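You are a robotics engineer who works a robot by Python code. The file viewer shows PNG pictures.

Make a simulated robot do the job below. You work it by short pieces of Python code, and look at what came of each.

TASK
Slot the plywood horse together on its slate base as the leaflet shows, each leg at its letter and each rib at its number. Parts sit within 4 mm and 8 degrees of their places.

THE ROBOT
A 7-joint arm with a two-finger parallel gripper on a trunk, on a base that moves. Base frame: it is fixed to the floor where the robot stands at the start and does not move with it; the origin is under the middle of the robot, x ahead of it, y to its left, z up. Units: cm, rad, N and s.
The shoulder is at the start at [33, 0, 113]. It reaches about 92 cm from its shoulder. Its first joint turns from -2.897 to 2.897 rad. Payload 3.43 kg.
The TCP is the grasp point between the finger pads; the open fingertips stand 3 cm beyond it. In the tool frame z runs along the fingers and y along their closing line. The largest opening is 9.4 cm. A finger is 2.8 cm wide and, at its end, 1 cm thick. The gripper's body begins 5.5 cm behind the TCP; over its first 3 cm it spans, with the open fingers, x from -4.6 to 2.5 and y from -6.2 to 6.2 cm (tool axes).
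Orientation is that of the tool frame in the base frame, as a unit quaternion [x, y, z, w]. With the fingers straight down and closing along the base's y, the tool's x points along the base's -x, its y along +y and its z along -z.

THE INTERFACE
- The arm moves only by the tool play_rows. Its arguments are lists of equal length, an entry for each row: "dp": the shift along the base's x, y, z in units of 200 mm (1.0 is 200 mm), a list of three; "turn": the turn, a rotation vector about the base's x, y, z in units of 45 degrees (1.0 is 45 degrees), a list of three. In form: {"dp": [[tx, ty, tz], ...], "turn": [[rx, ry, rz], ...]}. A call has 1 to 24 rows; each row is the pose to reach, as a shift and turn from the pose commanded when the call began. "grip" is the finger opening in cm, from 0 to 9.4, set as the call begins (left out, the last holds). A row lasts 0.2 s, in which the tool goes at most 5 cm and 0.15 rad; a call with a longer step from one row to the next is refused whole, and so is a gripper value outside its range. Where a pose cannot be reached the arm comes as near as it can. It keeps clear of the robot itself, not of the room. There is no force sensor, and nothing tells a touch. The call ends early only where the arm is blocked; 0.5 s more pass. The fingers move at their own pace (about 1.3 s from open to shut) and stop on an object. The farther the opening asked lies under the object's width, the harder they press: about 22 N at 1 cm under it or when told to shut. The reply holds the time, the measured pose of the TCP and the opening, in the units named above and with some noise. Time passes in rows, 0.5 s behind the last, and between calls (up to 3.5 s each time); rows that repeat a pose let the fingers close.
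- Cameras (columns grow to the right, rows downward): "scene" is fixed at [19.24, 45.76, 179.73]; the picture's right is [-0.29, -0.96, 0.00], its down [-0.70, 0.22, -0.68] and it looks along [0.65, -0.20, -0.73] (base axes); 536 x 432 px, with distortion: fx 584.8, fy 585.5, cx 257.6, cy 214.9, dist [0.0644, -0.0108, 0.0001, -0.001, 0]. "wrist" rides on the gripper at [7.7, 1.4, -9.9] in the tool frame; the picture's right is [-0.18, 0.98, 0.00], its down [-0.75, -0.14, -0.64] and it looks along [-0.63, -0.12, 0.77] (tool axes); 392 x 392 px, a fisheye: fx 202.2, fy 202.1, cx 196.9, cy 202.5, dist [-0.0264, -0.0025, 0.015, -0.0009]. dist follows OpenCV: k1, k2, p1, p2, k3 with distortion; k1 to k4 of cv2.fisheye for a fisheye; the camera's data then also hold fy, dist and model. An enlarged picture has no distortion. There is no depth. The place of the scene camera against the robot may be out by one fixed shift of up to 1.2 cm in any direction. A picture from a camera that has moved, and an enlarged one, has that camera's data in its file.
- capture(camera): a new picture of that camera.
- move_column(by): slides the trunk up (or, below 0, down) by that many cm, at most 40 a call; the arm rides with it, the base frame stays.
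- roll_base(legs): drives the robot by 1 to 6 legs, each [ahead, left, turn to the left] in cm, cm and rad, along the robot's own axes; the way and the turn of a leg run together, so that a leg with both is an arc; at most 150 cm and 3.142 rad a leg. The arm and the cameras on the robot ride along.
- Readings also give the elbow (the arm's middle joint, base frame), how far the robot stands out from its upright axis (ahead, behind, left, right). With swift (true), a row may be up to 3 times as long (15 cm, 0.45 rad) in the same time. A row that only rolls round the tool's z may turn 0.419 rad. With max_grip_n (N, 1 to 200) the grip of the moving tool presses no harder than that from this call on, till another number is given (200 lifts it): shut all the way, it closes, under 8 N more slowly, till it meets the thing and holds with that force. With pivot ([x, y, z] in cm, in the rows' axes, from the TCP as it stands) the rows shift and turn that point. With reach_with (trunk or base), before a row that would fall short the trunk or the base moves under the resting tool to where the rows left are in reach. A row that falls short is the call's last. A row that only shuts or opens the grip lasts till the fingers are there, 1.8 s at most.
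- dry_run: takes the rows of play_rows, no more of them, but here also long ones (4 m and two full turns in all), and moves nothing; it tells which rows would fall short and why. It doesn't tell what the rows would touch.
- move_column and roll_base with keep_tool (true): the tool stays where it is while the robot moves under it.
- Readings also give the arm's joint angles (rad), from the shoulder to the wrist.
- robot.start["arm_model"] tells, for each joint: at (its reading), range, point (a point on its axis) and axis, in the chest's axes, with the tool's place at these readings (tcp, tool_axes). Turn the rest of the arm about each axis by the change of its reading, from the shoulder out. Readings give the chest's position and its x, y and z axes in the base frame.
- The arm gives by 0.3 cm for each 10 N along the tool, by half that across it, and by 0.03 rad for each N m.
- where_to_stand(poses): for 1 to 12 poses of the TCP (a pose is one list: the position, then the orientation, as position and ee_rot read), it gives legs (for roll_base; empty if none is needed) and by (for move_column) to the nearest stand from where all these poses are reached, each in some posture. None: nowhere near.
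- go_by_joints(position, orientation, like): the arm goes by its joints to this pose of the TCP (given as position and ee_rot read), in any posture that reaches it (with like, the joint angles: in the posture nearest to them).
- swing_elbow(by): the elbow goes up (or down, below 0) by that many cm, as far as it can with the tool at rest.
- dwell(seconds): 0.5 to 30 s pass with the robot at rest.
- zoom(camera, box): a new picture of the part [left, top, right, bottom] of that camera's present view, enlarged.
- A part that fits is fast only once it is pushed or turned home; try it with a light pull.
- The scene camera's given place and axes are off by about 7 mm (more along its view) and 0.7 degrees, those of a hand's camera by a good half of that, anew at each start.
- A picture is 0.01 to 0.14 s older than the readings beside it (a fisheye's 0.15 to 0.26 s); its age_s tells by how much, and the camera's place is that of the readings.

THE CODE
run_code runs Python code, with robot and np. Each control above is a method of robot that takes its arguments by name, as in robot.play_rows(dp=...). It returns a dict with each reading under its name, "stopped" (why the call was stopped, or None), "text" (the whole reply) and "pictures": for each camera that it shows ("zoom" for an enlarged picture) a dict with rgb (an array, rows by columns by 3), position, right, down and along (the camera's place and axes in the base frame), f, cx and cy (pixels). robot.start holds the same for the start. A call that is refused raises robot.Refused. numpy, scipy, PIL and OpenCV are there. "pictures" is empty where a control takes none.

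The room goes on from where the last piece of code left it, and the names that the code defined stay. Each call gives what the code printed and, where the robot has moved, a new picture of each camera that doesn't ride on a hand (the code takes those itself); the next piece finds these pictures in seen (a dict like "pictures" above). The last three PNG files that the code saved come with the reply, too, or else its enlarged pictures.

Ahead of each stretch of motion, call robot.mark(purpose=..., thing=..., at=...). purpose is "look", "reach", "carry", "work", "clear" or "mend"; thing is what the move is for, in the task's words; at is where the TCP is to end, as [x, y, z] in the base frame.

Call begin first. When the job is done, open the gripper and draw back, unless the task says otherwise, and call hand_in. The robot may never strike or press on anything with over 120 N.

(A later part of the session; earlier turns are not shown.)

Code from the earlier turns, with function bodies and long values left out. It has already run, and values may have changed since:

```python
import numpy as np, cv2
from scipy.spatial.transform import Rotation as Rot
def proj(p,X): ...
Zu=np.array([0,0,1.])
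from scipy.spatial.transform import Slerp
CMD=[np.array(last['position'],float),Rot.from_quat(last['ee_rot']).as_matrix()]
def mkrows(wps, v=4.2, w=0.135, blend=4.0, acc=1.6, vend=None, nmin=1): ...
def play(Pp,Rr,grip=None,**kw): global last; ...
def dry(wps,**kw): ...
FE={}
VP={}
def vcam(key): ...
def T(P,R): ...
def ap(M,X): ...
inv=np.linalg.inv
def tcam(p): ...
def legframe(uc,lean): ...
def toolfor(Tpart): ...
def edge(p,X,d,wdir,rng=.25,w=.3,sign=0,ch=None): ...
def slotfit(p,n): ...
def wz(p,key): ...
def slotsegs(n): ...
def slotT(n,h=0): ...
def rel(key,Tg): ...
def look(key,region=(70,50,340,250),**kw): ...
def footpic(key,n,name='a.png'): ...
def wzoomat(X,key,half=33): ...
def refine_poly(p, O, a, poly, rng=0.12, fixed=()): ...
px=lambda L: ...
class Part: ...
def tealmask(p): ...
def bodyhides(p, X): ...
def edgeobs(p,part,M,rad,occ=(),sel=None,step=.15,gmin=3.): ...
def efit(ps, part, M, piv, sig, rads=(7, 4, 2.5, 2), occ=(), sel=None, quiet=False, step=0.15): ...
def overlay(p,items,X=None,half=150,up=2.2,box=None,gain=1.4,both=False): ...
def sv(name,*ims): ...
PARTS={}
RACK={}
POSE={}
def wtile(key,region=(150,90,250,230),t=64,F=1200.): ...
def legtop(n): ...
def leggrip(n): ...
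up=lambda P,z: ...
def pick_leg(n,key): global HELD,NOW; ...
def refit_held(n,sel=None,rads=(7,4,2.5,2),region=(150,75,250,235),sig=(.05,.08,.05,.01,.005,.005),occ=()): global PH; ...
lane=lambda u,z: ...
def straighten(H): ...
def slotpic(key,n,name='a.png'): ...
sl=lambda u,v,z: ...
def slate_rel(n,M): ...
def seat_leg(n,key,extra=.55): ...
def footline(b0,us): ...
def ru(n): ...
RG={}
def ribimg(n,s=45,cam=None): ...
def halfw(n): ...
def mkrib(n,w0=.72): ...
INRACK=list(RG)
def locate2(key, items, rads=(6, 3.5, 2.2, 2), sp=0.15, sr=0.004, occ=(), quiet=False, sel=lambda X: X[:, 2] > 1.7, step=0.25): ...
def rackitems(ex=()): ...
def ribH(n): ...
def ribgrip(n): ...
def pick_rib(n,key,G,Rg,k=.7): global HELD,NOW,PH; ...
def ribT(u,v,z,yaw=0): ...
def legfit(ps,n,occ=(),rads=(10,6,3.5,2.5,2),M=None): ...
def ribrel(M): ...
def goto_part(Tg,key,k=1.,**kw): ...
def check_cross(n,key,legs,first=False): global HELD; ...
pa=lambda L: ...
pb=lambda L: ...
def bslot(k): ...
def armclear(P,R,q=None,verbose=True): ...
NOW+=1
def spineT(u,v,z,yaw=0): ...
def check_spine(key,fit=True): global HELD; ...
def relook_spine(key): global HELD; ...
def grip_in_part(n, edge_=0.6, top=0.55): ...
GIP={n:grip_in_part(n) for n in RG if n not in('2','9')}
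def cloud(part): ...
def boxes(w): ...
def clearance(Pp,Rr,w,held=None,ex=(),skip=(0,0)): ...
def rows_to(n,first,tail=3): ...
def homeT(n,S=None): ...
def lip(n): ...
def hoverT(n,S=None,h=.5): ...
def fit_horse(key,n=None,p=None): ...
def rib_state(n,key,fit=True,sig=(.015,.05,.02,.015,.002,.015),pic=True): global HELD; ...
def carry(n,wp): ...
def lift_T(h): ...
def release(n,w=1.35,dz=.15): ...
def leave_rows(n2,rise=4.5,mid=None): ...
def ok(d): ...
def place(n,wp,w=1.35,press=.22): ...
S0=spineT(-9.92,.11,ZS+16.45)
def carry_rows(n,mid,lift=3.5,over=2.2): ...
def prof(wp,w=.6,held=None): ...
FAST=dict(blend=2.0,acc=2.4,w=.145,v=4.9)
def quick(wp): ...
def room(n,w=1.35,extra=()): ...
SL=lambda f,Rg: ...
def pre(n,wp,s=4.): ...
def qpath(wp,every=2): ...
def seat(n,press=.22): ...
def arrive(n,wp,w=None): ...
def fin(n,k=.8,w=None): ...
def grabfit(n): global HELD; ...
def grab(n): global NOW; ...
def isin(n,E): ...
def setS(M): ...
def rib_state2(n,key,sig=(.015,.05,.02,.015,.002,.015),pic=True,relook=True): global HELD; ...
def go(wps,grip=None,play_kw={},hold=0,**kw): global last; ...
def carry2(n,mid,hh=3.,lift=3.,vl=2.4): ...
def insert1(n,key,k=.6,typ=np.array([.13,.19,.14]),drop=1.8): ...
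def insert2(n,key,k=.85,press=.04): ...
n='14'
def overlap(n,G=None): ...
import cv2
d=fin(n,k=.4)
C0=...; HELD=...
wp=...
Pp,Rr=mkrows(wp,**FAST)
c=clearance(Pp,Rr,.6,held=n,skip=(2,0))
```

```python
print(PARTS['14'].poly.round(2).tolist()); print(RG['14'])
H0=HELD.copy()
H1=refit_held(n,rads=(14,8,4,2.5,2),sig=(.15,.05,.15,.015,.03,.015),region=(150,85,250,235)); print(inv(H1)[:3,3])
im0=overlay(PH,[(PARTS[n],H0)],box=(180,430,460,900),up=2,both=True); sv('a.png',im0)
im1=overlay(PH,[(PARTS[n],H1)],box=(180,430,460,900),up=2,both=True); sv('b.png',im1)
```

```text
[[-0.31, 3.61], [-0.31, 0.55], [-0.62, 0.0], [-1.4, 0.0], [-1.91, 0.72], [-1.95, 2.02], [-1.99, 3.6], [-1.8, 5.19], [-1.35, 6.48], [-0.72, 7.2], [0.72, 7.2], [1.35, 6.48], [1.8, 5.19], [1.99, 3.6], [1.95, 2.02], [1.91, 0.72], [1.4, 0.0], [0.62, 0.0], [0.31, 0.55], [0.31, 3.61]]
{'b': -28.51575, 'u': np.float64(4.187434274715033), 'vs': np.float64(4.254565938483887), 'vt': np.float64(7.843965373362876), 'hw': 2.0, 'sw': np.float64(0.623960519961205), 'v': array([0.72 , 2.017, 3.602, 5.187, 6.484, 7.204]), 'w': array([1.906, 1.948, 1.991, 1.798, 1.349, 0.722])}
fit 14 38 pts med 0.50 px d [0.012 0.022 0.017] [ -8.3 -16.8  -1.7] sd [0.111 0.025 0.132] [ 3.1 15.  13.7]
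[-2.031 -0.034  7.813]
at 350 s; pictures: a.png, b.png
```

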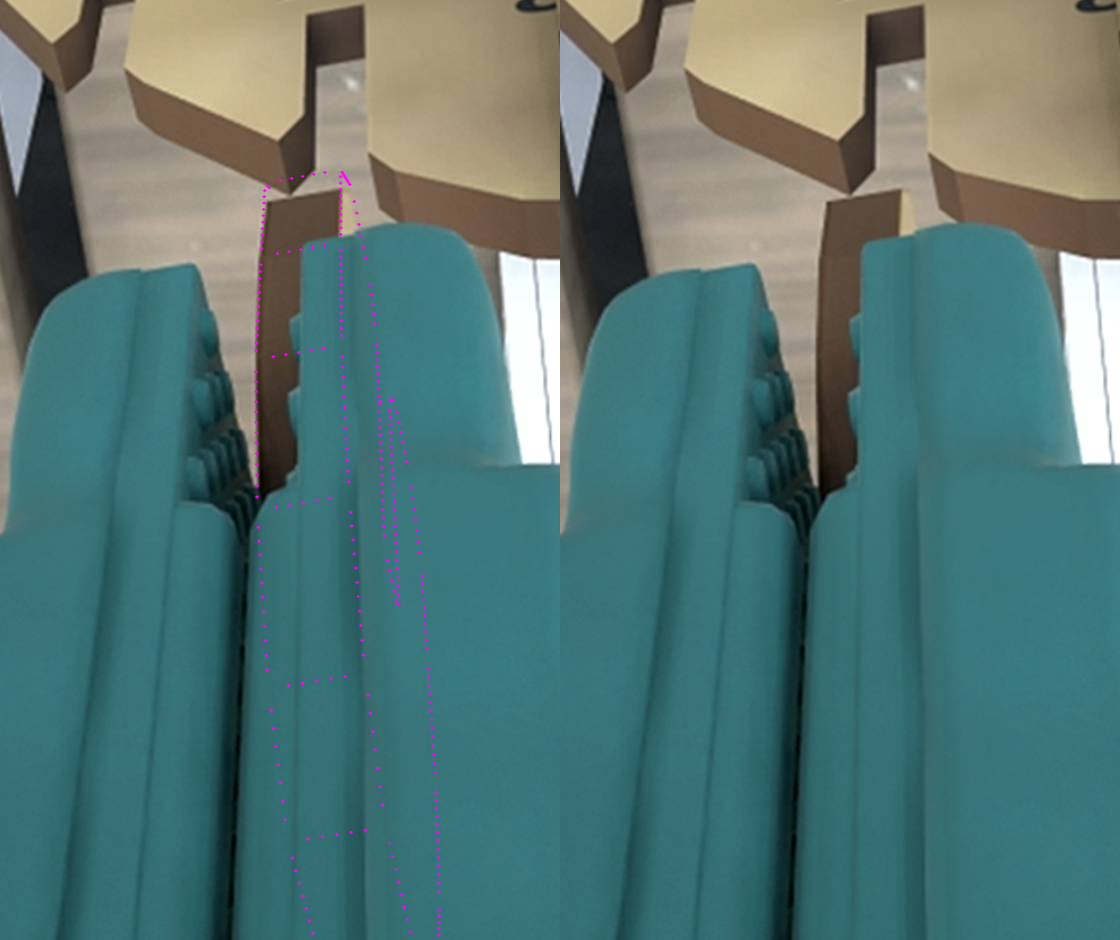

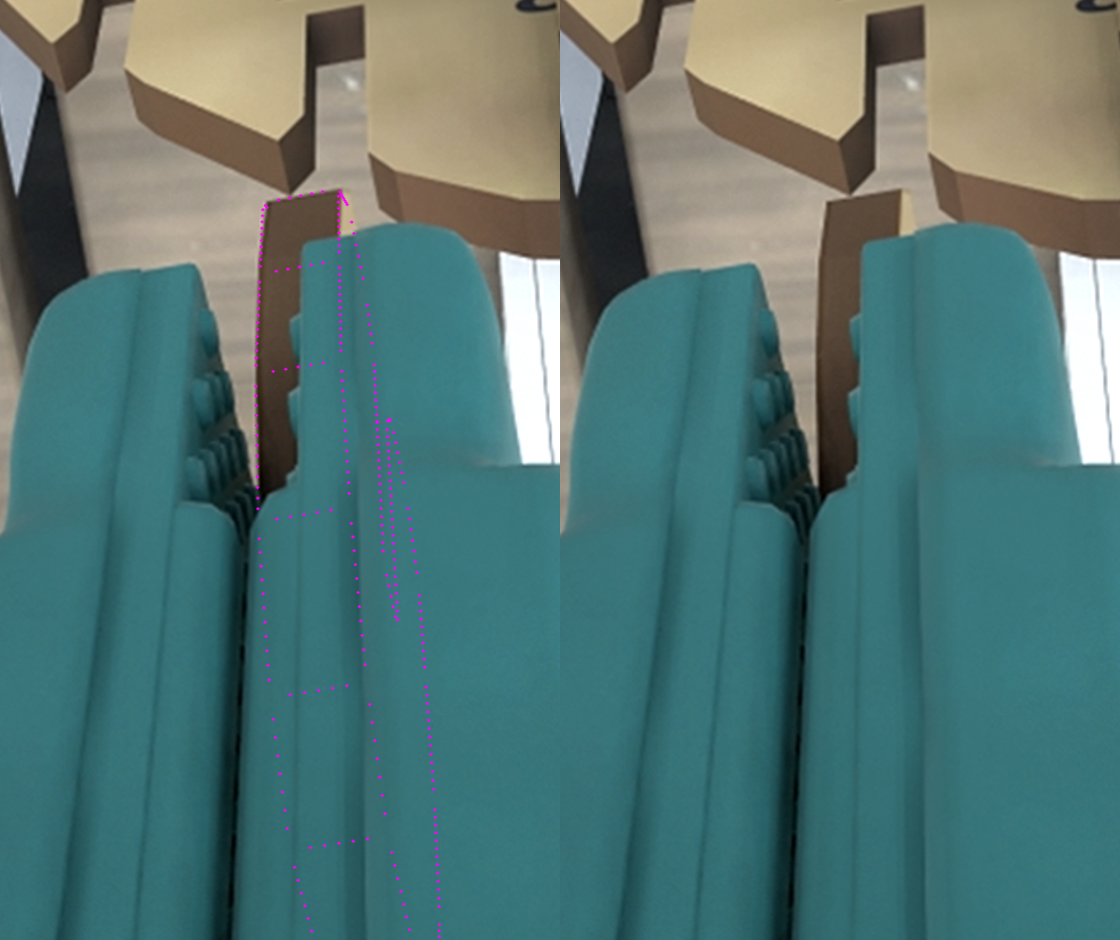

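```python
Hm=T((H0[:3,3]+H1[:3,3])/2,Slerp([0,1],Rot.from_matrix([H0[:3,:3],H1[:3,:3]]))(.5).as_matrix())
HELD=straighten(Hm); print(inv(HELD)[:3,3])
print(dry([(toolfor(homeT(n))[0],toolfor(homeT(n))[1])],**FAST))
E=insert1(n,'h'+n,k=.6,typ=np.array([.1,.19,.14]),drop=1.5); print(isin(n,E))
```

```text
[-2.016  0.     7.821]
4 rows: every row is in reach
None
t 352.5 pos [117.83 -30.76 118.13] err [-0.057  0.074 -0.051] rot err [ 1.  3. -1.] w 0.48 q [ 0.67  1.63  1.58  0.88 -1.62 -1.61 -1.58] elb [108.   0. 137.] chest 135.17 
spine at [[-9.872, 0.075, 21.439], [8.328, 0.169, 21.426]] [-2.8  0.7  5.2]
fit 14 35 pts med 0.47 px d [-0.005  0.024 -0.004] [-5.4  0.7  6. ] sd [0.013 0.014 0.019] [ 2.2  1.7 13.1]
rib 14 vs home: foot (b,-a,up) [0.015 0.01  1.827] middle [0.004 0.015 1.827] rot [-1.5 -3.  -0.9] | seen-cmd [0.193 0.209 0.056]
True
at 353 s; pictures: scene, a.png
```

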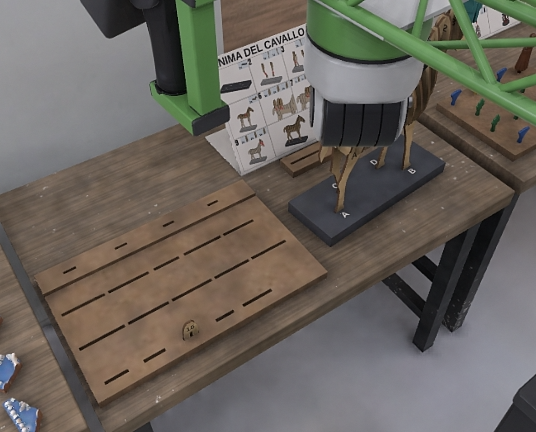

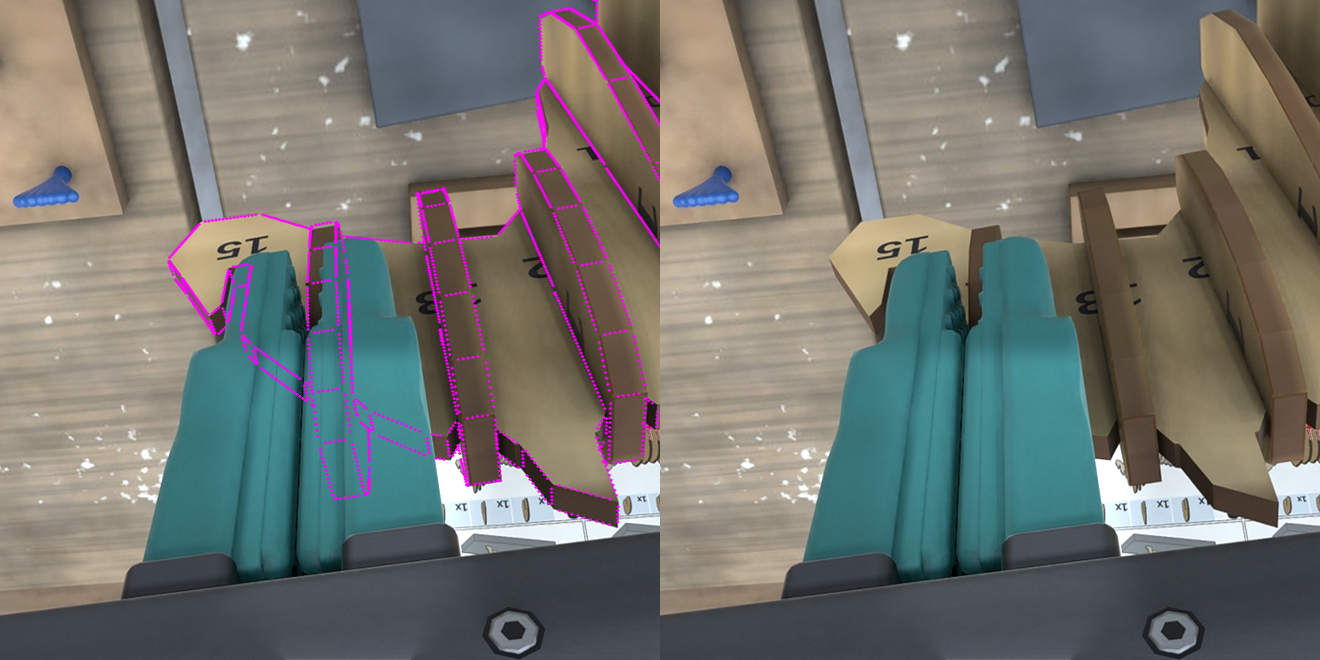

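```python
HELD=straighten(HELD); E=insert2(n,'i'+n,press=.04)
```

```text
t 353.8 pos [117.76 -30.91 116.38] err [-0.047 -0.074  0.072] rot err [ 1.  2. -2.] w 0.48 q [ 0.66  1.6   1.58  0.89 -1.61 -1.58 -1.59] elb [108.   1. 136.] chest 135.18 
spine at [[-9.949, 0.061, 21.461], [8.25, 0.095, 21.419]] [-1.1  2.3  1.9]
fit 14 38 pts med 0.48 px d [0.009 0.032 0.008] [-9.  -9.5  0.3] sd [0.028 0.015 0.039] [ 2.4  4.  13.8]
rib 14 vs home: foot (b,-a,up) [ 0.091 -0.081  0.169] middle [ 0.066 -0.033  0.168] rot [-13.2  -6.8   4.1] | seen-cmd [0.145 0.21  0.224]
at 354 s; pictures: scene, a.png
```

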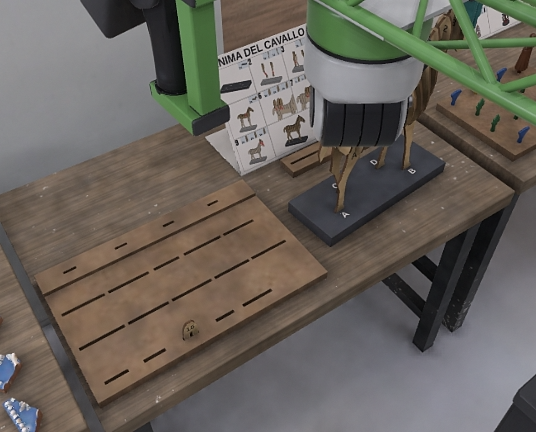

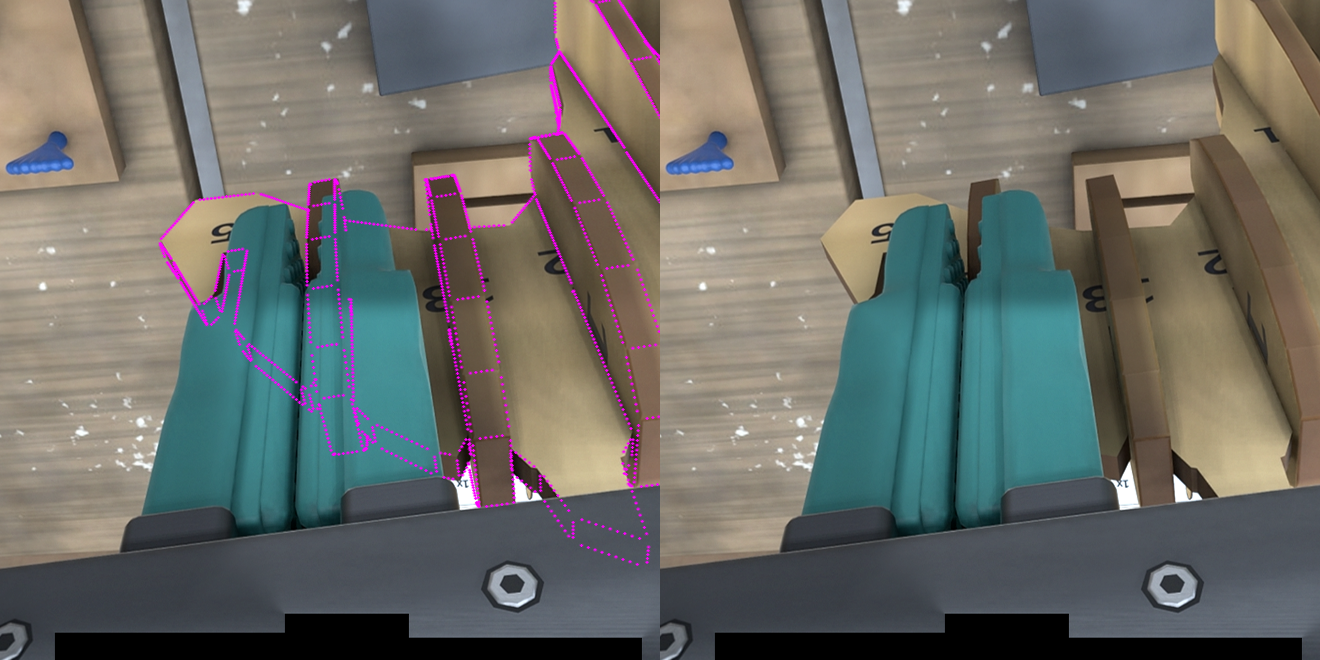

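```python
release('14',w=1.15,dz=.05)
look('r14',region=(50,40,350,260),quiet=True); fit_horse('r14')
pv=vcam('r14'); M=efit(pv,PARTS['14'],POSE['14'],(0,0,4),(.02,.03,.3,.005,.005,.02),rads=(12,8,4,2.5,2),occ=[(PARTS[k],POSE[k]) for k in POSE if k!='14'],sel=lambda X:X[:,2]>1.7)
print((inv(homeT('14'))@M)[:3,3])
sv('a.png',overlay(pv,[(PARTS[k],POSE[k]) for k in POSE],X=ap(homeT('14'),[-1,0,5]),half=220,up=1.5,both=True))
```

```text
t 354.8 pos [117.69 -30.78 116.34] err [-0.117  0.056 -0.018] rot err [ 1.  2. -2.] w 1.1 q [ 0.66  1.6   1.58  0.9  -1.61 -1.58 -1.59] elb [108.   1. 136.] chest 135.17 
spine at [[-9.843, 0.087, 21.447], [8.357, 0.115, 21.43]] [-0.9  0.9  1.5]
fit 14 51 pts med 0.25 px d [-0.001 -0.015  0.07 ] [-0.2  0.5 -1.7] sd [0.019 0.022 0.172] [ 3.6  4.9 11.6]
[-0.003 -0.016  0.07 ]
at 355 s; pictures: scene, a.png
```

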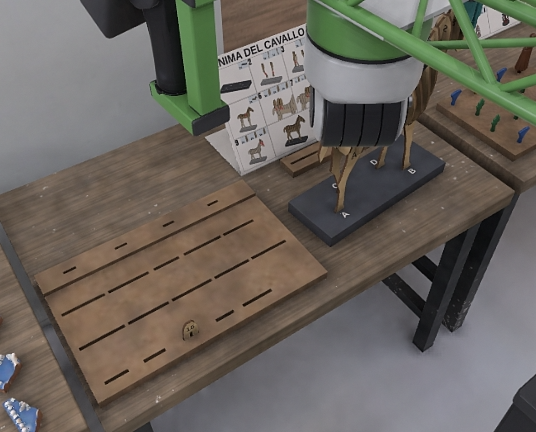

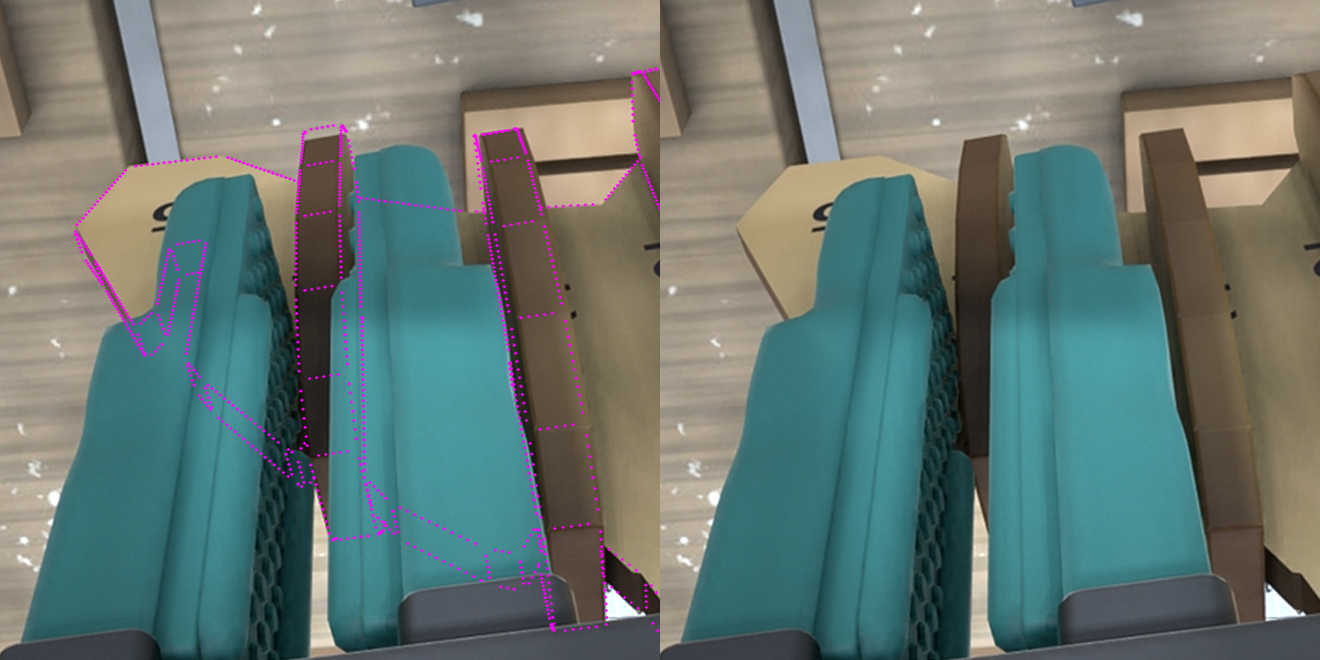

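```python
n='15'
print(PARTS['15'].poly.round(2).tolist())
Tg=RACK[n]@GIP[n]; Rg=Tg[:3,:3]; BR=np.array([-.17,-.03,.1]); G=Tg[:3,3]-BR; back=-Rg[:,2]; P1=CMD[0]+6.0*Zu
for mids in ([([104.5,12,113],.65),([94.5,35,101.5],.95)],):
    wp=[(P1,None,2.2),(P1+[-5,5.5,1.2],SL(.06,Rg),4.9)]+[(np.array(p,float),SL(f,Rg),4.9) for p,f in mids]+[(G+7.5*back+[1.5,-1,0],Rg,4.9),(G+4.2*back,Rg,3.0)]
    prof(wp,1.15); dry(wp,**FAST); qpath(wp,3); print()
room('15',1.15); room('15',.6)
sv('a.png',seen['scene']['rgb'][:50,:50])
```

```text
[[-0.31, 3.11], [-0.31, 0.55], [-0.62, 0.0], [-1.15, 0.0], [-1.46, 0.62], [-1.59, 1.74], [-1.6, 3.11], [-1.44, 4.48], [-1.08, 5.6], [-0.57, 6.22], [0.57, 6.22], [1.08, 5.6], [1.44, 4.48], [1.6, 3.11], [1.59, 1.74], [1.46, 0.62], [1.15, 0.0], [0.62, 0.0], [0.31, 0.55], [0.31, 3.11]]
1:0.2(tip:14) 2:0.4(tip:14) 3:0.7(tip:13) 4:1.3(tip:S) 5:2.3(tip:S) 6:3.9(tip:12) 7:5.3(tip:11) 8:7.5(tip:10) 9:8.8(tip:3) 10:7.2(tip:S) 11:6.4(tip:S) 12:6.3(tip:S) 13:6.7(tip:S) 14:8.2(tip:S) 15:10.4(tip:S) 16:13.9(tip:S) 17:17.4(bod:S) 18:20.6(bod:S) 19:17.9(tip:15) 20:13.4(tip:15) 21:9.2(tip:15) 22:5.9(tip:15) 23:3.4(tip:15) 24:1.7(tip:15)
24 rows: every row is in reach
1 [118. -31. 118.] [ 0.66  1.63  1.57  0.89 -1.62 -1.61 -1.6 ] dq 0.03 arm-horse 13.2
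4 [115. -28. 123.] [ 0.57  1.69  1.52  1.1  -1.66 -1.67 -1.66] dq 0.18 arm-horse 17.2
7 [111. -15. 121.] [ 0.2   1.65  1.49  1.66 -1.66 -1.64 -1.55] dq 0.16 arm-horse 19.5
10 [108.  -2. 117.] [-0.17  1.58  1.51  2.04 -1.61 -1.62 -1.19] dq 0.14 arm-horse 23.7
13 [105.  12. 113.] [-0.61  1.53  1.6   2.28 -1.52 -1.58 -0.63] dq 0.21 arm-horse 23.1
16 [ 99.  24. 107.] [-1.08  1.53  1.81  2.39 -1.37 -1.44 -0.02] dq 0.22 arm-horse 25.8
19 [ 94.  35. 101.] [-1.46  1.6   2.05  2.28 -1.27 -1.2   0.68] dq 0.22 arm-horse 33.3
22 [85. 42. 92.] [-1.68  1.58  2.32  2.11 -1.13 -0.95  1.05] dq 0.12 arm-horse 40.3
24 [83. 43. 88.] [-1.71  1.53  2.4   2.   -1.1  -0.86  1.15] dq 0.05 arm-horse 42.5

15 {'tip+': (0.34, 'S'), 'tip-': (0.34, 'S'), 'fing+': (0.13, '14'), 'fing-': (0.75, 'S'), 'body': (0.86, '13'), 'housing': (2.41, 'S'), 'camera': (5.03, '13')}
15 {'tip+': (0.34, 'S'), 'tip-': (0.34, 'S'), 'fing+': (0.34, 'S'), 'fing-': (0.54, 'S'), 'body': (0.86, '13'), 'housing': (2.41, 'S'), 'camera': (5.03, '13')}
at 355 s; pictures: scene, a.png
```

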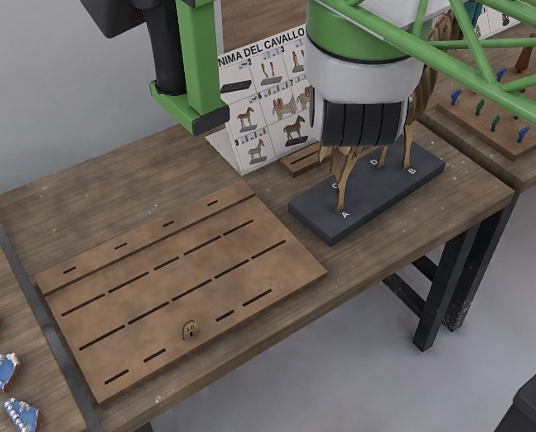

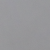

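```python
P1=CMD[0]+6.8*Zu
wp=[(P1,None,2.4),(P1+[-5,5.5,.6],SL(.06,Rg),4.9),(np.array([104,12,113.]),SL(.65,Rg),4.9),(np.array([94,35,101.]),SL(.95,Rg),4.9),(G+7.2*back+[1.5,-1,0],Rg,4.9),(G+4.2*back,Rg,3.0)]
prof(wp,1.15); dry(wp,**FAST); assert len(mkrows(wp,**FAST)[0])<=24
d=pre(n,wp,s=4.2)
```

```text
1:0.2(tip:14) 2:0.5(tip:S) 3:1.0(tip:13) 4:1.6(tip:S) 5:2.4(tip:S) 6:3.9(tip:12) 7:5.2(tip:11) 8:7.5(tip:10) 9:9.1(tip:3) 10:7.4(tip:S) 11:6.5(tip:2) 12:6.5(tip:S) 13:6.7(tip:S) 14:8.0(tip:S) 15:10.2(tip:S) 16:13.5(tip:S) 17:17.0(bod:S) 18:20.1(bod:S) 19:18.0(tip:15) 20:13.5(tip:15) 21:9.3(tip:15) 22:5.8(tip:15) 23:3.4(tip:15) 24:1.7(tip:15)
24 rows: every row is in reach
t 360.2 pos [82.46 43.11 87.84] err [-0.344 -0.31   0.213] rot err [-1. -2.  5.] w 1.1 q [-1.86  1.41  2.28  2.02 -1.06 -1.03  1.27] elb [ 55.  47. 127.] chest 135.09 
few marks []
q15 31 edge pts med 0.01 0 marks; pos [82.494 43.069 87.889] vs reading [ 0.012 -0.057  0.027] [-0.4 -0.3 -0. ] vs cmd [-0.31  -0.351  0.262] [-3.1 -1.9  4.9] sd [0.026 0.067 0.133]
fit 15 55 pts med 0.01 px d [-0.002 -0.003  0.001] [-0.6  0.1 -0. ] sd [0.019 0.014 0.039] [2.6 2.  5.1]
fingers vs plan (along, across, up) [ 0.268 -0.23   0.161] [ 1.5 -3.6  4.9]
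at 361 s; pictures: scene, a.png
```

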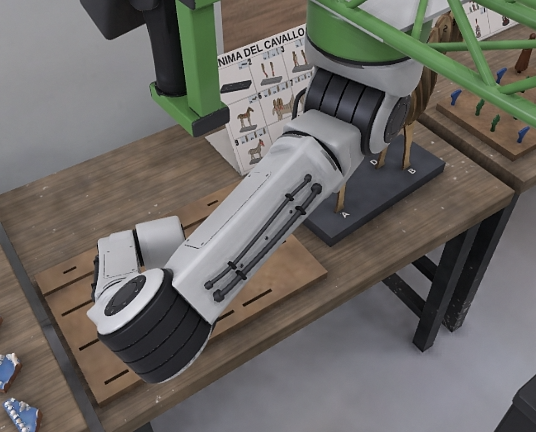

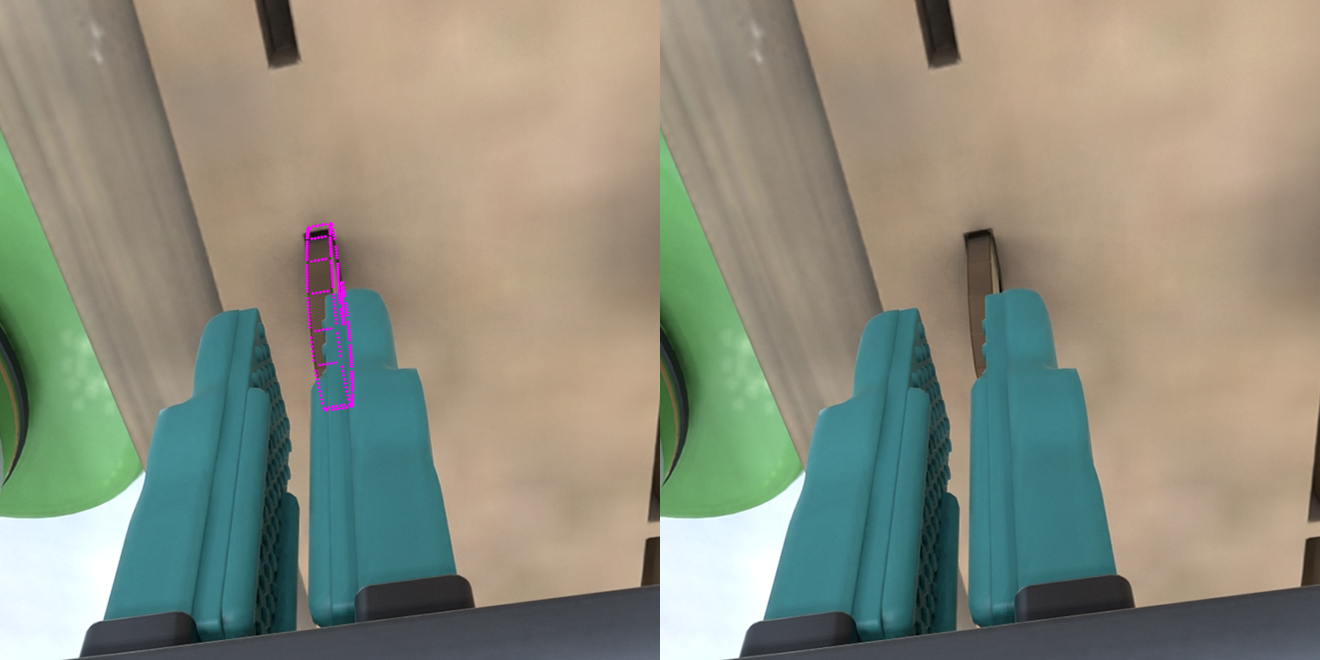

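```python
d=fin(n,k=.45,w=1.7)
pv=vcam('p15'); sv('a.png',overlay(pv,[(PARTS[n],RACK[n])],X=ap(RACK[n],[-1,0,4]),half=200,up=1.6,both=True))
```

```text
t 361.9 pos [82.41 43.44 83.32] err [-0.459 -0.126 -0.035] rot err [-2. -4. -5.] w 1.69 q [-1.84  1.33  2.34  1.91 -1.01 -0.98  1.3 ] elb [ 56.  46. 124.] chest 135.09 
few marks []
p15 22 edge pts med 0.10 0 marks; pos [82.39  43.382 83.435] vs reading [-0.085 -0.089  0.073] [ 0.  -1.2 -0.5] vs cmd [-0.479 -0.184  0.079] [-1.8 -3.7 -4.9] sd [0.015 0.091 0.125]
fit 15 40 pts med 0.03 px d [-0.026 -0.003 -0.01 ] [-1.4 -0.3 -0.1] sd [0.027 0.015 0.027] [2.4 1.9 4.3]
fingers vs plan (along, across, up) [-0.033 -0.245 -0.083] [ 4.5 -2.5 -4.8]
at 362 s; pictures: scene, a.png
```

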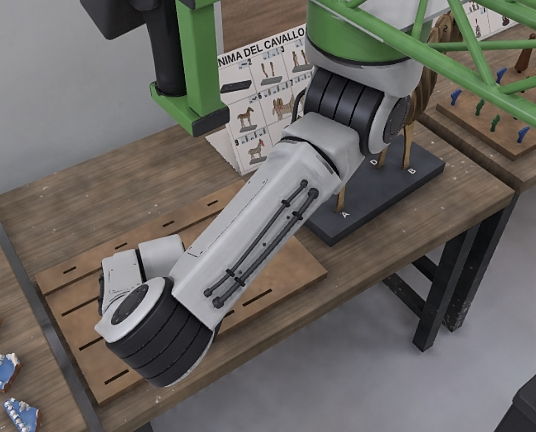

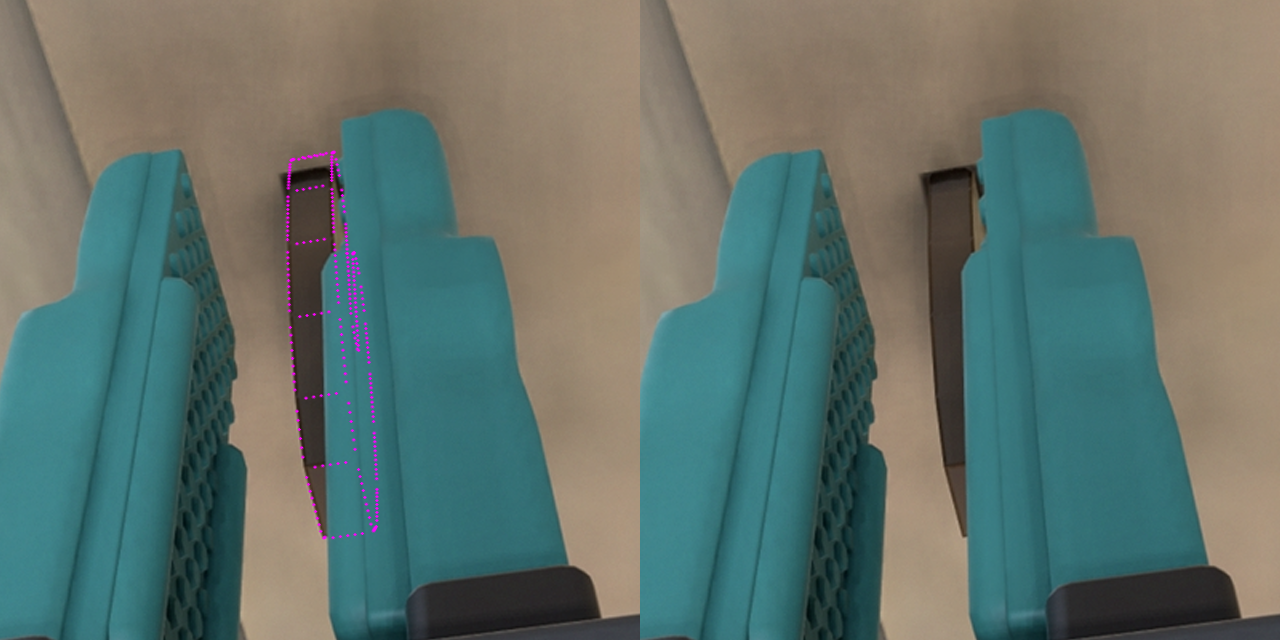

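```python
Pn=CMD[0]+.22*RACK[n][:3,1]
play(np.array([Pn]*5),np.array([CMD[1]]*5),grip=0)
INRACK.remove(n); NOW+=1
if 'rib'+n in FE: FE['rib'+n]['gone']=NOW
look('g'+n,quiet=True)
# relative pose: the earlier picture plus the measured shift across
VP['g15']=(VP['p15'][0]+.245*RACK[n][:3,1],VP['p15'][1])
grabfit(n); HELD=straighten(HELD); C0=CMD[0].copy()
wp=carry2(n,lambda P:[(C0+[5,-2.5,7.5],0.02),([97.5,29,104.5],.15),([104.5,7,118],.55),(P+[-8.5,9,4.0],.9),(P+[-2.5,0.5,2.8],1.)],hh=2.0); qpath(wp,3); print(wp[-1][0])
```

```text
t 363.0 pos [82.63 43.59 83.39] err [-0.449 -0.038  0.035] rot err [-3.  2.  5.] w 0.53 q [-1.84  1.33  2.33  1.9  -1.02 -0.98  1.3 ] elb [ 56.  46. 124.] chest 135.09 
few marks []
fit 15 7 pts med 0.27 px d [ 0.001  0.031 -0.   ] [-3.6  0.   0.1] sd [0.05  0.059 0.05 ] [11.6  3.  15. ]
TCP in rib [-2.054 -0.028  6.677] plan [-2.02  0.    6.76]
1:41.7(S)/35.9(hou:S) 2:40.1(S)/35.0(hou:S) 3:36.6(S)/32.6(hou:S) 4:32.7(S)/29.8(hou:S) 5:28.7(S)/27.0(hou:S) 6:24.9(S)/24.4(hou:S) 7:21.4(S)/21.8(bod:S) 8:17.9(S)/19.0(bod:S) 9:14.4(S)/16.6(bod:S) 10:11.1(S)/13.3(tip:S) 11:8.2(S)/10.9(tip:S) 12:6.7(S)/9.6(tip:S) 13:6.2(S)/9.5(tip:S) 14:6.3(1)/9.8(tip:S) 15:6.4(2)/10.0(tip:2) 16:7.1(S)/10.8(tip:S) 17:8.9(3)/12.4(tip:3) 18:8.3(10)/10.8(tip:S) 19:6.1(S)/8.8(tip:11) 20:4.8(S)/7.5(tip:S) 21:2.4(S)/5.7(tip:S) 22:1.9(13)/4.8(tip:S) 23:2.0(14)/4.6(tip:13) 24:1.8(14)/3.7(tip:S)
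24 rows: every row is in reach
1 [83. 44. 85.] [-1.83  1.36  2.3   1.94 -1.04 -1.01  1.28] dq 0.04 arm-horse 42.4
4 [90. 39. 93.] [-1.7   1.38  2.12  2.15 -1.08 -1.24  0.97] dq 0.15 arm-horse 36.1
7 [ 96.  31. 103.] [-1.42  1.35  1.86  2.34 -1.22 -1.52  0.45] dq 0.18 arm-horse 29.4
10 [100.  20. 110.] [-0.96  1.33  1.6   2.4  -1.39 -1.73 -0.33] dq 0.28 arm-horse 25.0
13 [104.   8. 117.] [-0.47  1.44  1.4   2.27 -1.57 -1.78 -1.03] dq 0.21 arm-horse 26.0
16 [107.  -5. 121.] [-0.05  1.54  1.36  1.99 -1.63 -1.77 -1.45] dq 0.13 arm-horse 27.5
19 [109. -19. 125.] [ 0.31  1.64  1.36  1.59 -1.64 -1.78 -1.67] dq 0.15 arm-horse 22.0
22 [115. -31. 126.] [ 0.66  1.69  1.43  0.97 -1.58 -1.76 -1.63] dq 0.25 arm-horse 20.3
24 [119. -33. 122.] [ 0.78  1.66  1.46  0.68 -1.54 -1.7  -1.49] dq 0.07 arm-horse 17.9
[118.709 -33.255 122.43 ]
at 363 s; pictures: scene, a.png
```

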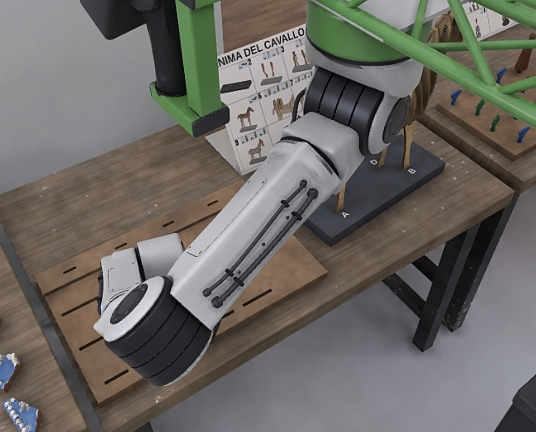

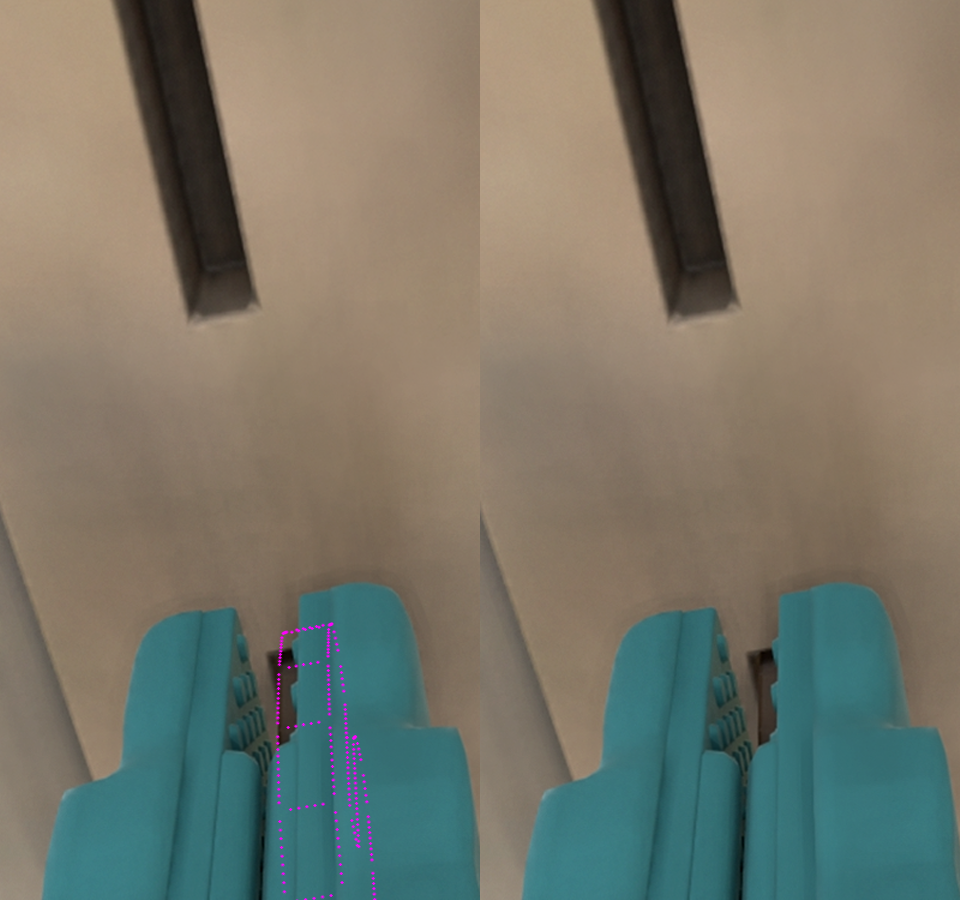

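```python
Mr=RACK['15']; 
def plane_img(key,zt,x0,x1,y0,y1,s=.02):
    pv=vcam(key); xs,ys=np.meshgrid(np.arange(x0,x1,s),np.arange(y0,y1,s)); X=ap(Mr,np.c_[xs.ravel(),ys.ravel(),np.full(xs.size,zt)])
    uv=proj(pv,X).astype(np.float32); return cv2.remap(pv['rgb'],uv[:,0].reshape(xs.shape),uv[:,1].reshape(xs.shape),cv2.INTER_LINEAR)
A=plane_img('p15',1.55,-11,-1,-4,4); B=plane_img('g15',1.55,-11,-1,-4,4)
sv('a.png',np.hstack([A,B]))
for (r0,r1,c0,c1) in [(140,260,180,330),(140,260,0,330)]:
    a=cv2.cvtColor(A[r0:r1,c0:c1],cv2.COLOR_RGB2GRAY).astype(np.float32); b=cv2.cvtColor(B[r0:r1,c0:c1],cv2.COLOR_RGB2GRAY).astype(np.float32)
    W=np.eye(2,3,dtype=np.float32); cc,W=cv2.findTransformECC(a,b,W,cv2.MOTION_TRANSLATION,(3,200,1e-6),None,3); print(cc,W[:,2]*.02)
```

```text
0.9721811159918485 [0.022 0.003]
0.9815299948420797 [0.008 0.016]
at 363 s; pictures: a.png
```

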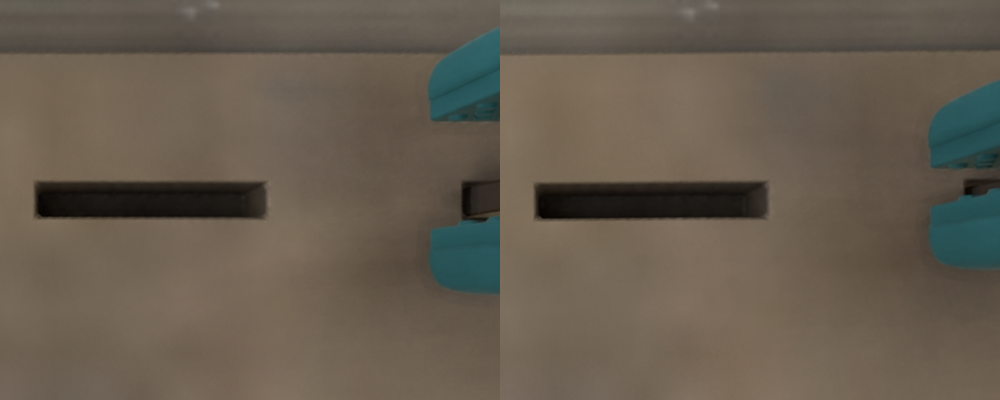

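```python
H15=HELD.copy()
E=carry(n,wp); print(inv(HELD)[:3,3])
```

```text
t 368.2 pos [118.68 -33.38 122.51] err [-0.029 -0.125  0.08 ] rot err [ 1.  5. -3.] w 0.53 q [ 0.78  1.67  1.52  0.67 -1.59 -1.68 -1.49] elb [106.  -3. 139.] chest 135.57 
spine at [[-9.926, 0.085, 21.43], [8.274, 0.091, 21.418]] [-0.9  0.7  0.3]
fit 15 19 pts med 0.17 px d [0.008 0.018 0.007] [-3.5 -1.   3.4] sd [0.015 0.024 0.02 ] [ 4.4  1.9 14.8]
rib 15 vs home: foot (b,-a,up) [ 0.088 -0.075  9.761] middle [ 0.087 -0.071  9.761] rot [-1.4 -0.4  2.7] | seen-cmd [0.232 0.142 0.208]
[-2.063 -0.014  6.67 ]
at 369 s; pictures: scene, a.png
```

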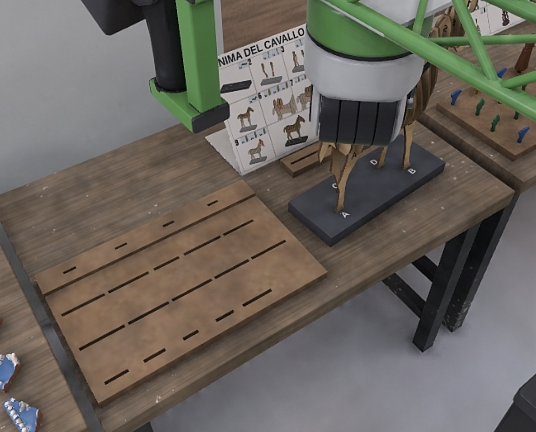

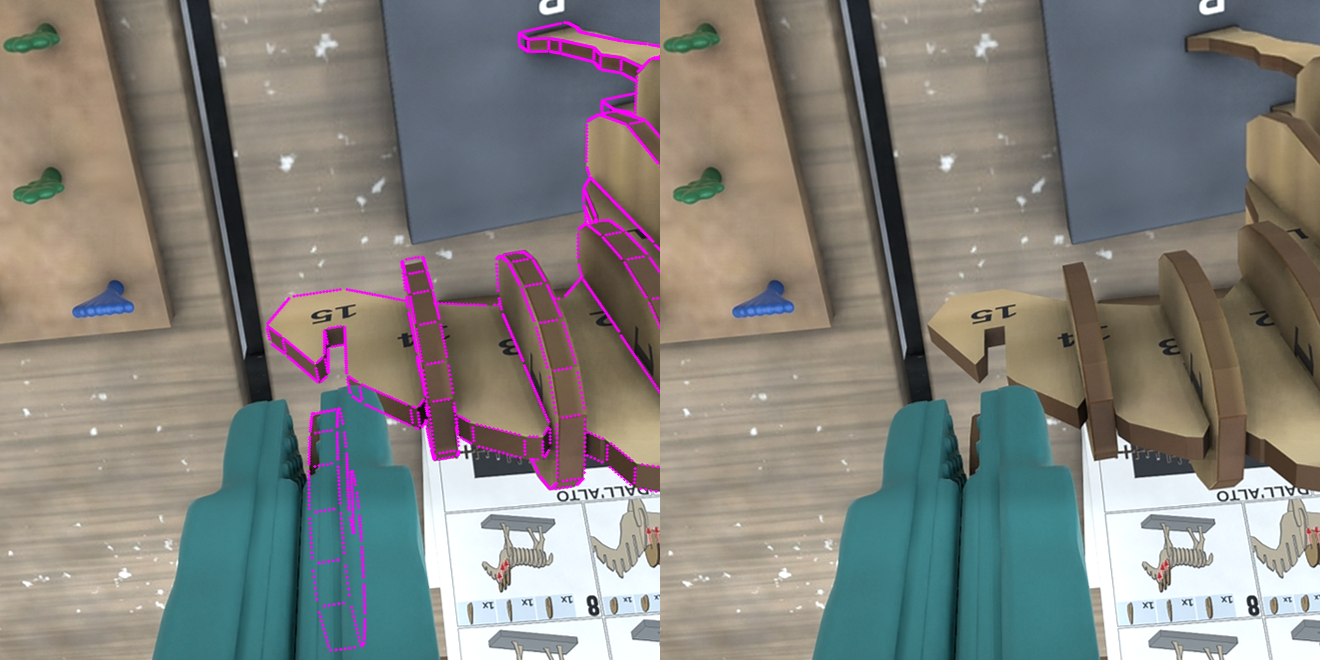

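```python
HELD=straighten(HELD)
Ph,Rh=toolfor(homeT(n)); dry([(Ph,Rh)],**FAST); prof([(Ph,Rh,1.5)],.55); armclear(Ph,Rh)
E=insert1(n,'h'+n,k=.6,typ=np.array([.17,.2,.14]),drop=1.5); print(isin(n,E))
```

```text
4 rows: every row is in reach
1:2.6(tip:14) 2:1.5(tip:14) 3:0.9(tip:S) 4:0.4(tip:S) 5:0.4(tip:S) 6:0.4(fin:S) 7:0.3(fin:S)
q [ 0.76  1.53  1.56  0.72 -1.54 -1.55 -1.51] elbow [107.  -2. 134.] axis distance to horse [27.6 21.3 13.9  9.8]
t 371.6 pos [118.51 -33.2  113.99] err [-0.103  0.028 -0.007] rot err [ 4.  3. -3.] w 0.53 q [ 0.76  1.56  1.57  0.73 -1.56 -1.56 -1.52] elb [107.  -2. 135.] chest 135.31 
spine at [[-10.074, 0.316, 21.369], [8.125, 0.095, 21.369]] [ -3.8   0.  -12.1]
fit 15 19 pts med 0.19 px d [0.013 0.006 0.012] [-2.8 -1.8  4.9] sd [0.013 0.028 0.018] [ 4.9  1.7 14.6]
rib 15 vs home: foot (b,-a,up) [ 0.175 -0.072  1.269] middle [ 0.165 -0.073  1.269] rot [ 0.3 -3.3 15.3] | seen-cmd [0.166 0.228 0.097]
False
at 372 s; pictures: scene, a.png
```

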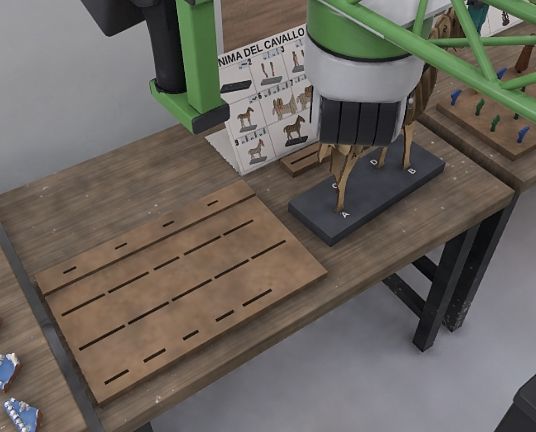

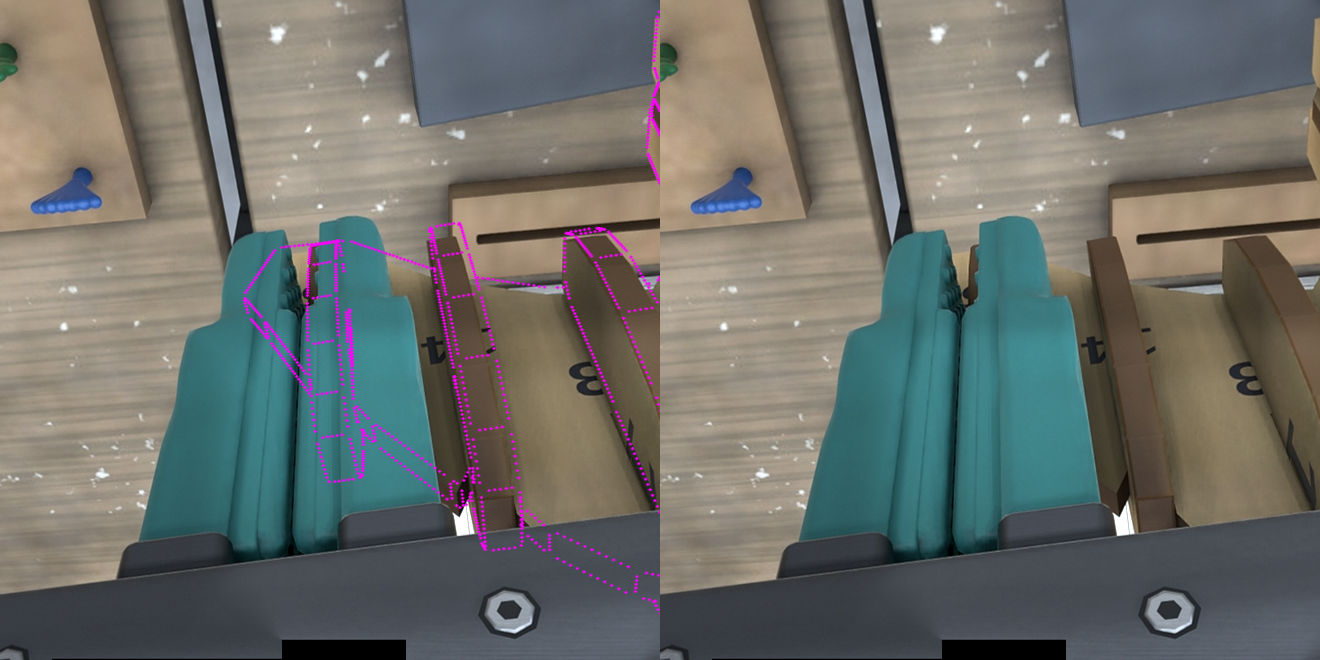

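```python
setS(S0); key='i15'; pv=vcam(key); Mh=T(*VP[key])@HELD
for k in ['13','14','12']:
    M=efit(pv,PARTS[k],POSE[k],(0,0,4),(.15,.15,.03,.005,.005,.01),rads=(14,8,4,2.5,2),occ=[(PARTS[j],POSE[j]) for j in POSE if j!=k],sel=lambda X:X[:,2]>1.7)
    print(k,(inv(homeT(k))@M)[:3,3])
print('held vs nominal home',(inv(homeT('15'))@Mh)[:3,3])
sv('a.png',overlay(pv,[(PARTS[k],POSE[k]) for k in POSE]+[(PARTS['15'],Mh)],X=ap(homeT('14'),[-1,0,4]),half=280,up=1.3,both=True))
```

```text
fit 13 86 pts med 0.26 px d [-0.027  0.08   0.006] [ -1.2  -0.8 -26.4] sd [0.026 0.011 0.027] [2.3 4.  4.1]
13 [-0.024  0.075  0.006]
fit 14 77 pts med 0.26 px d [ 0.03   0.066 -0.009] [ 3.2 -1.1 -0.9] sd [0.035 0.007 0.028] [1.7 4.8 3.6]
14 [ 0.034  0.079 -0.009]
fit 12 102 pts med 0.37 px d [ 0.024  0.103 -0.019] [ 2.5 -1.2 -0.2] sd [0.029 0.019 0.026] [2.8 3.7 5. ]
12 [ 0.028  0.113 -0.019]
held vs nominal home [-0.005  0.082  1.187]
at 372 s; pictures: a.png
```

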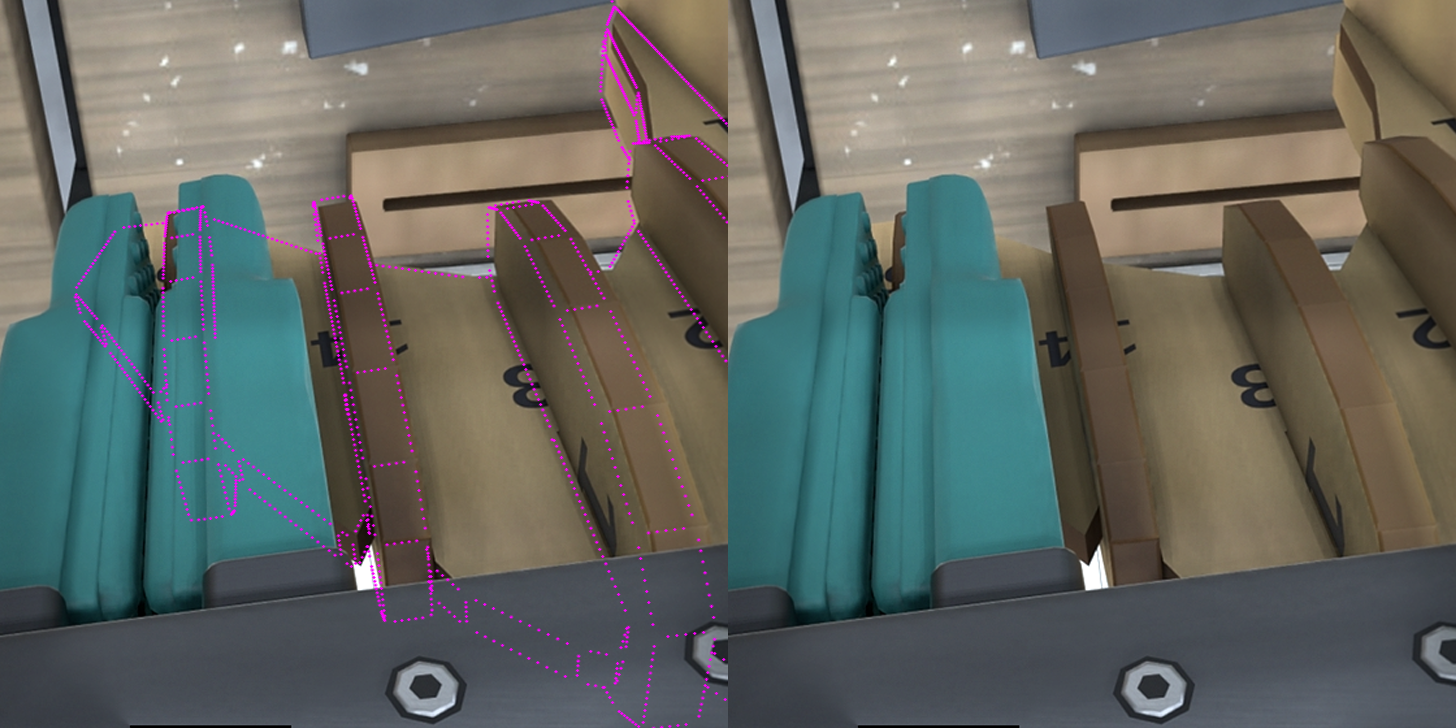

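```python
P0=CMD[0].copy(); go([(P0-.9*Zu,None,.6),(P0-1.3*Zu,None,.3)],blend=0,hold=2,acc=.8)
def head_state(key,held=True):
    look(key,region=(50,40,350,260)); pv=vcam(key)
    for k in ['13','14']:
        M=efit(pv,PARTS[k],POSE[k],(0,0,4),(.15,.15,.15,.005,.005,.01),rads=(14,8,4,2.5,2),occ=[(PARTS[j],POSE[j]) for j in POSE if j!=k],sel=lambda X:X[:,2]>1.7,quiet=True)
        print(k,(inv(homeT(k))@M)[:3,3])
    its=[(PARTS[k],POSE[k]) for k in POSE]
    if held: Mh=T(*VP[key])@HELD; print('held vs nominal home',(inv(homeT('15'))@Mh)[:3,3]); its.append((PARTS['15'],Mh))
    sv('a.png',overlay(pv,its,X=ap(homeT('14'),[-1,0,4]),half=280,up=1.3,both=True))
head_state('j15')
```

```text
t 372.7 pos [118.52 -33.34 112.89] err [-0.093 -0.112  0.193] rot err [ 5.  1. -3.] w 0.53 q [ 0.76  1.54  1.57  0.71 -1.55 -1.55 -1.51] elb [107.  -3. 134.] chest 135.31 
j15 28 marks med 0.008 pos [118.79  -33.129 112.838] vs reading [ 0.291  0.223 -0.081] [ 2.2  0.1 -1.4] vs cmd [0.177 0.099 0.141] [ 5.8  1.6 -2. ] sd [0.05  0.055 0.02 ]
13 [-0.097  0.033 -0.014]
14 [ 0.022 -0.032 -0.051]
held vs nominal home [-0.023 -0.029 -0.063]
at 373 s; pictures: scene, a.png
```

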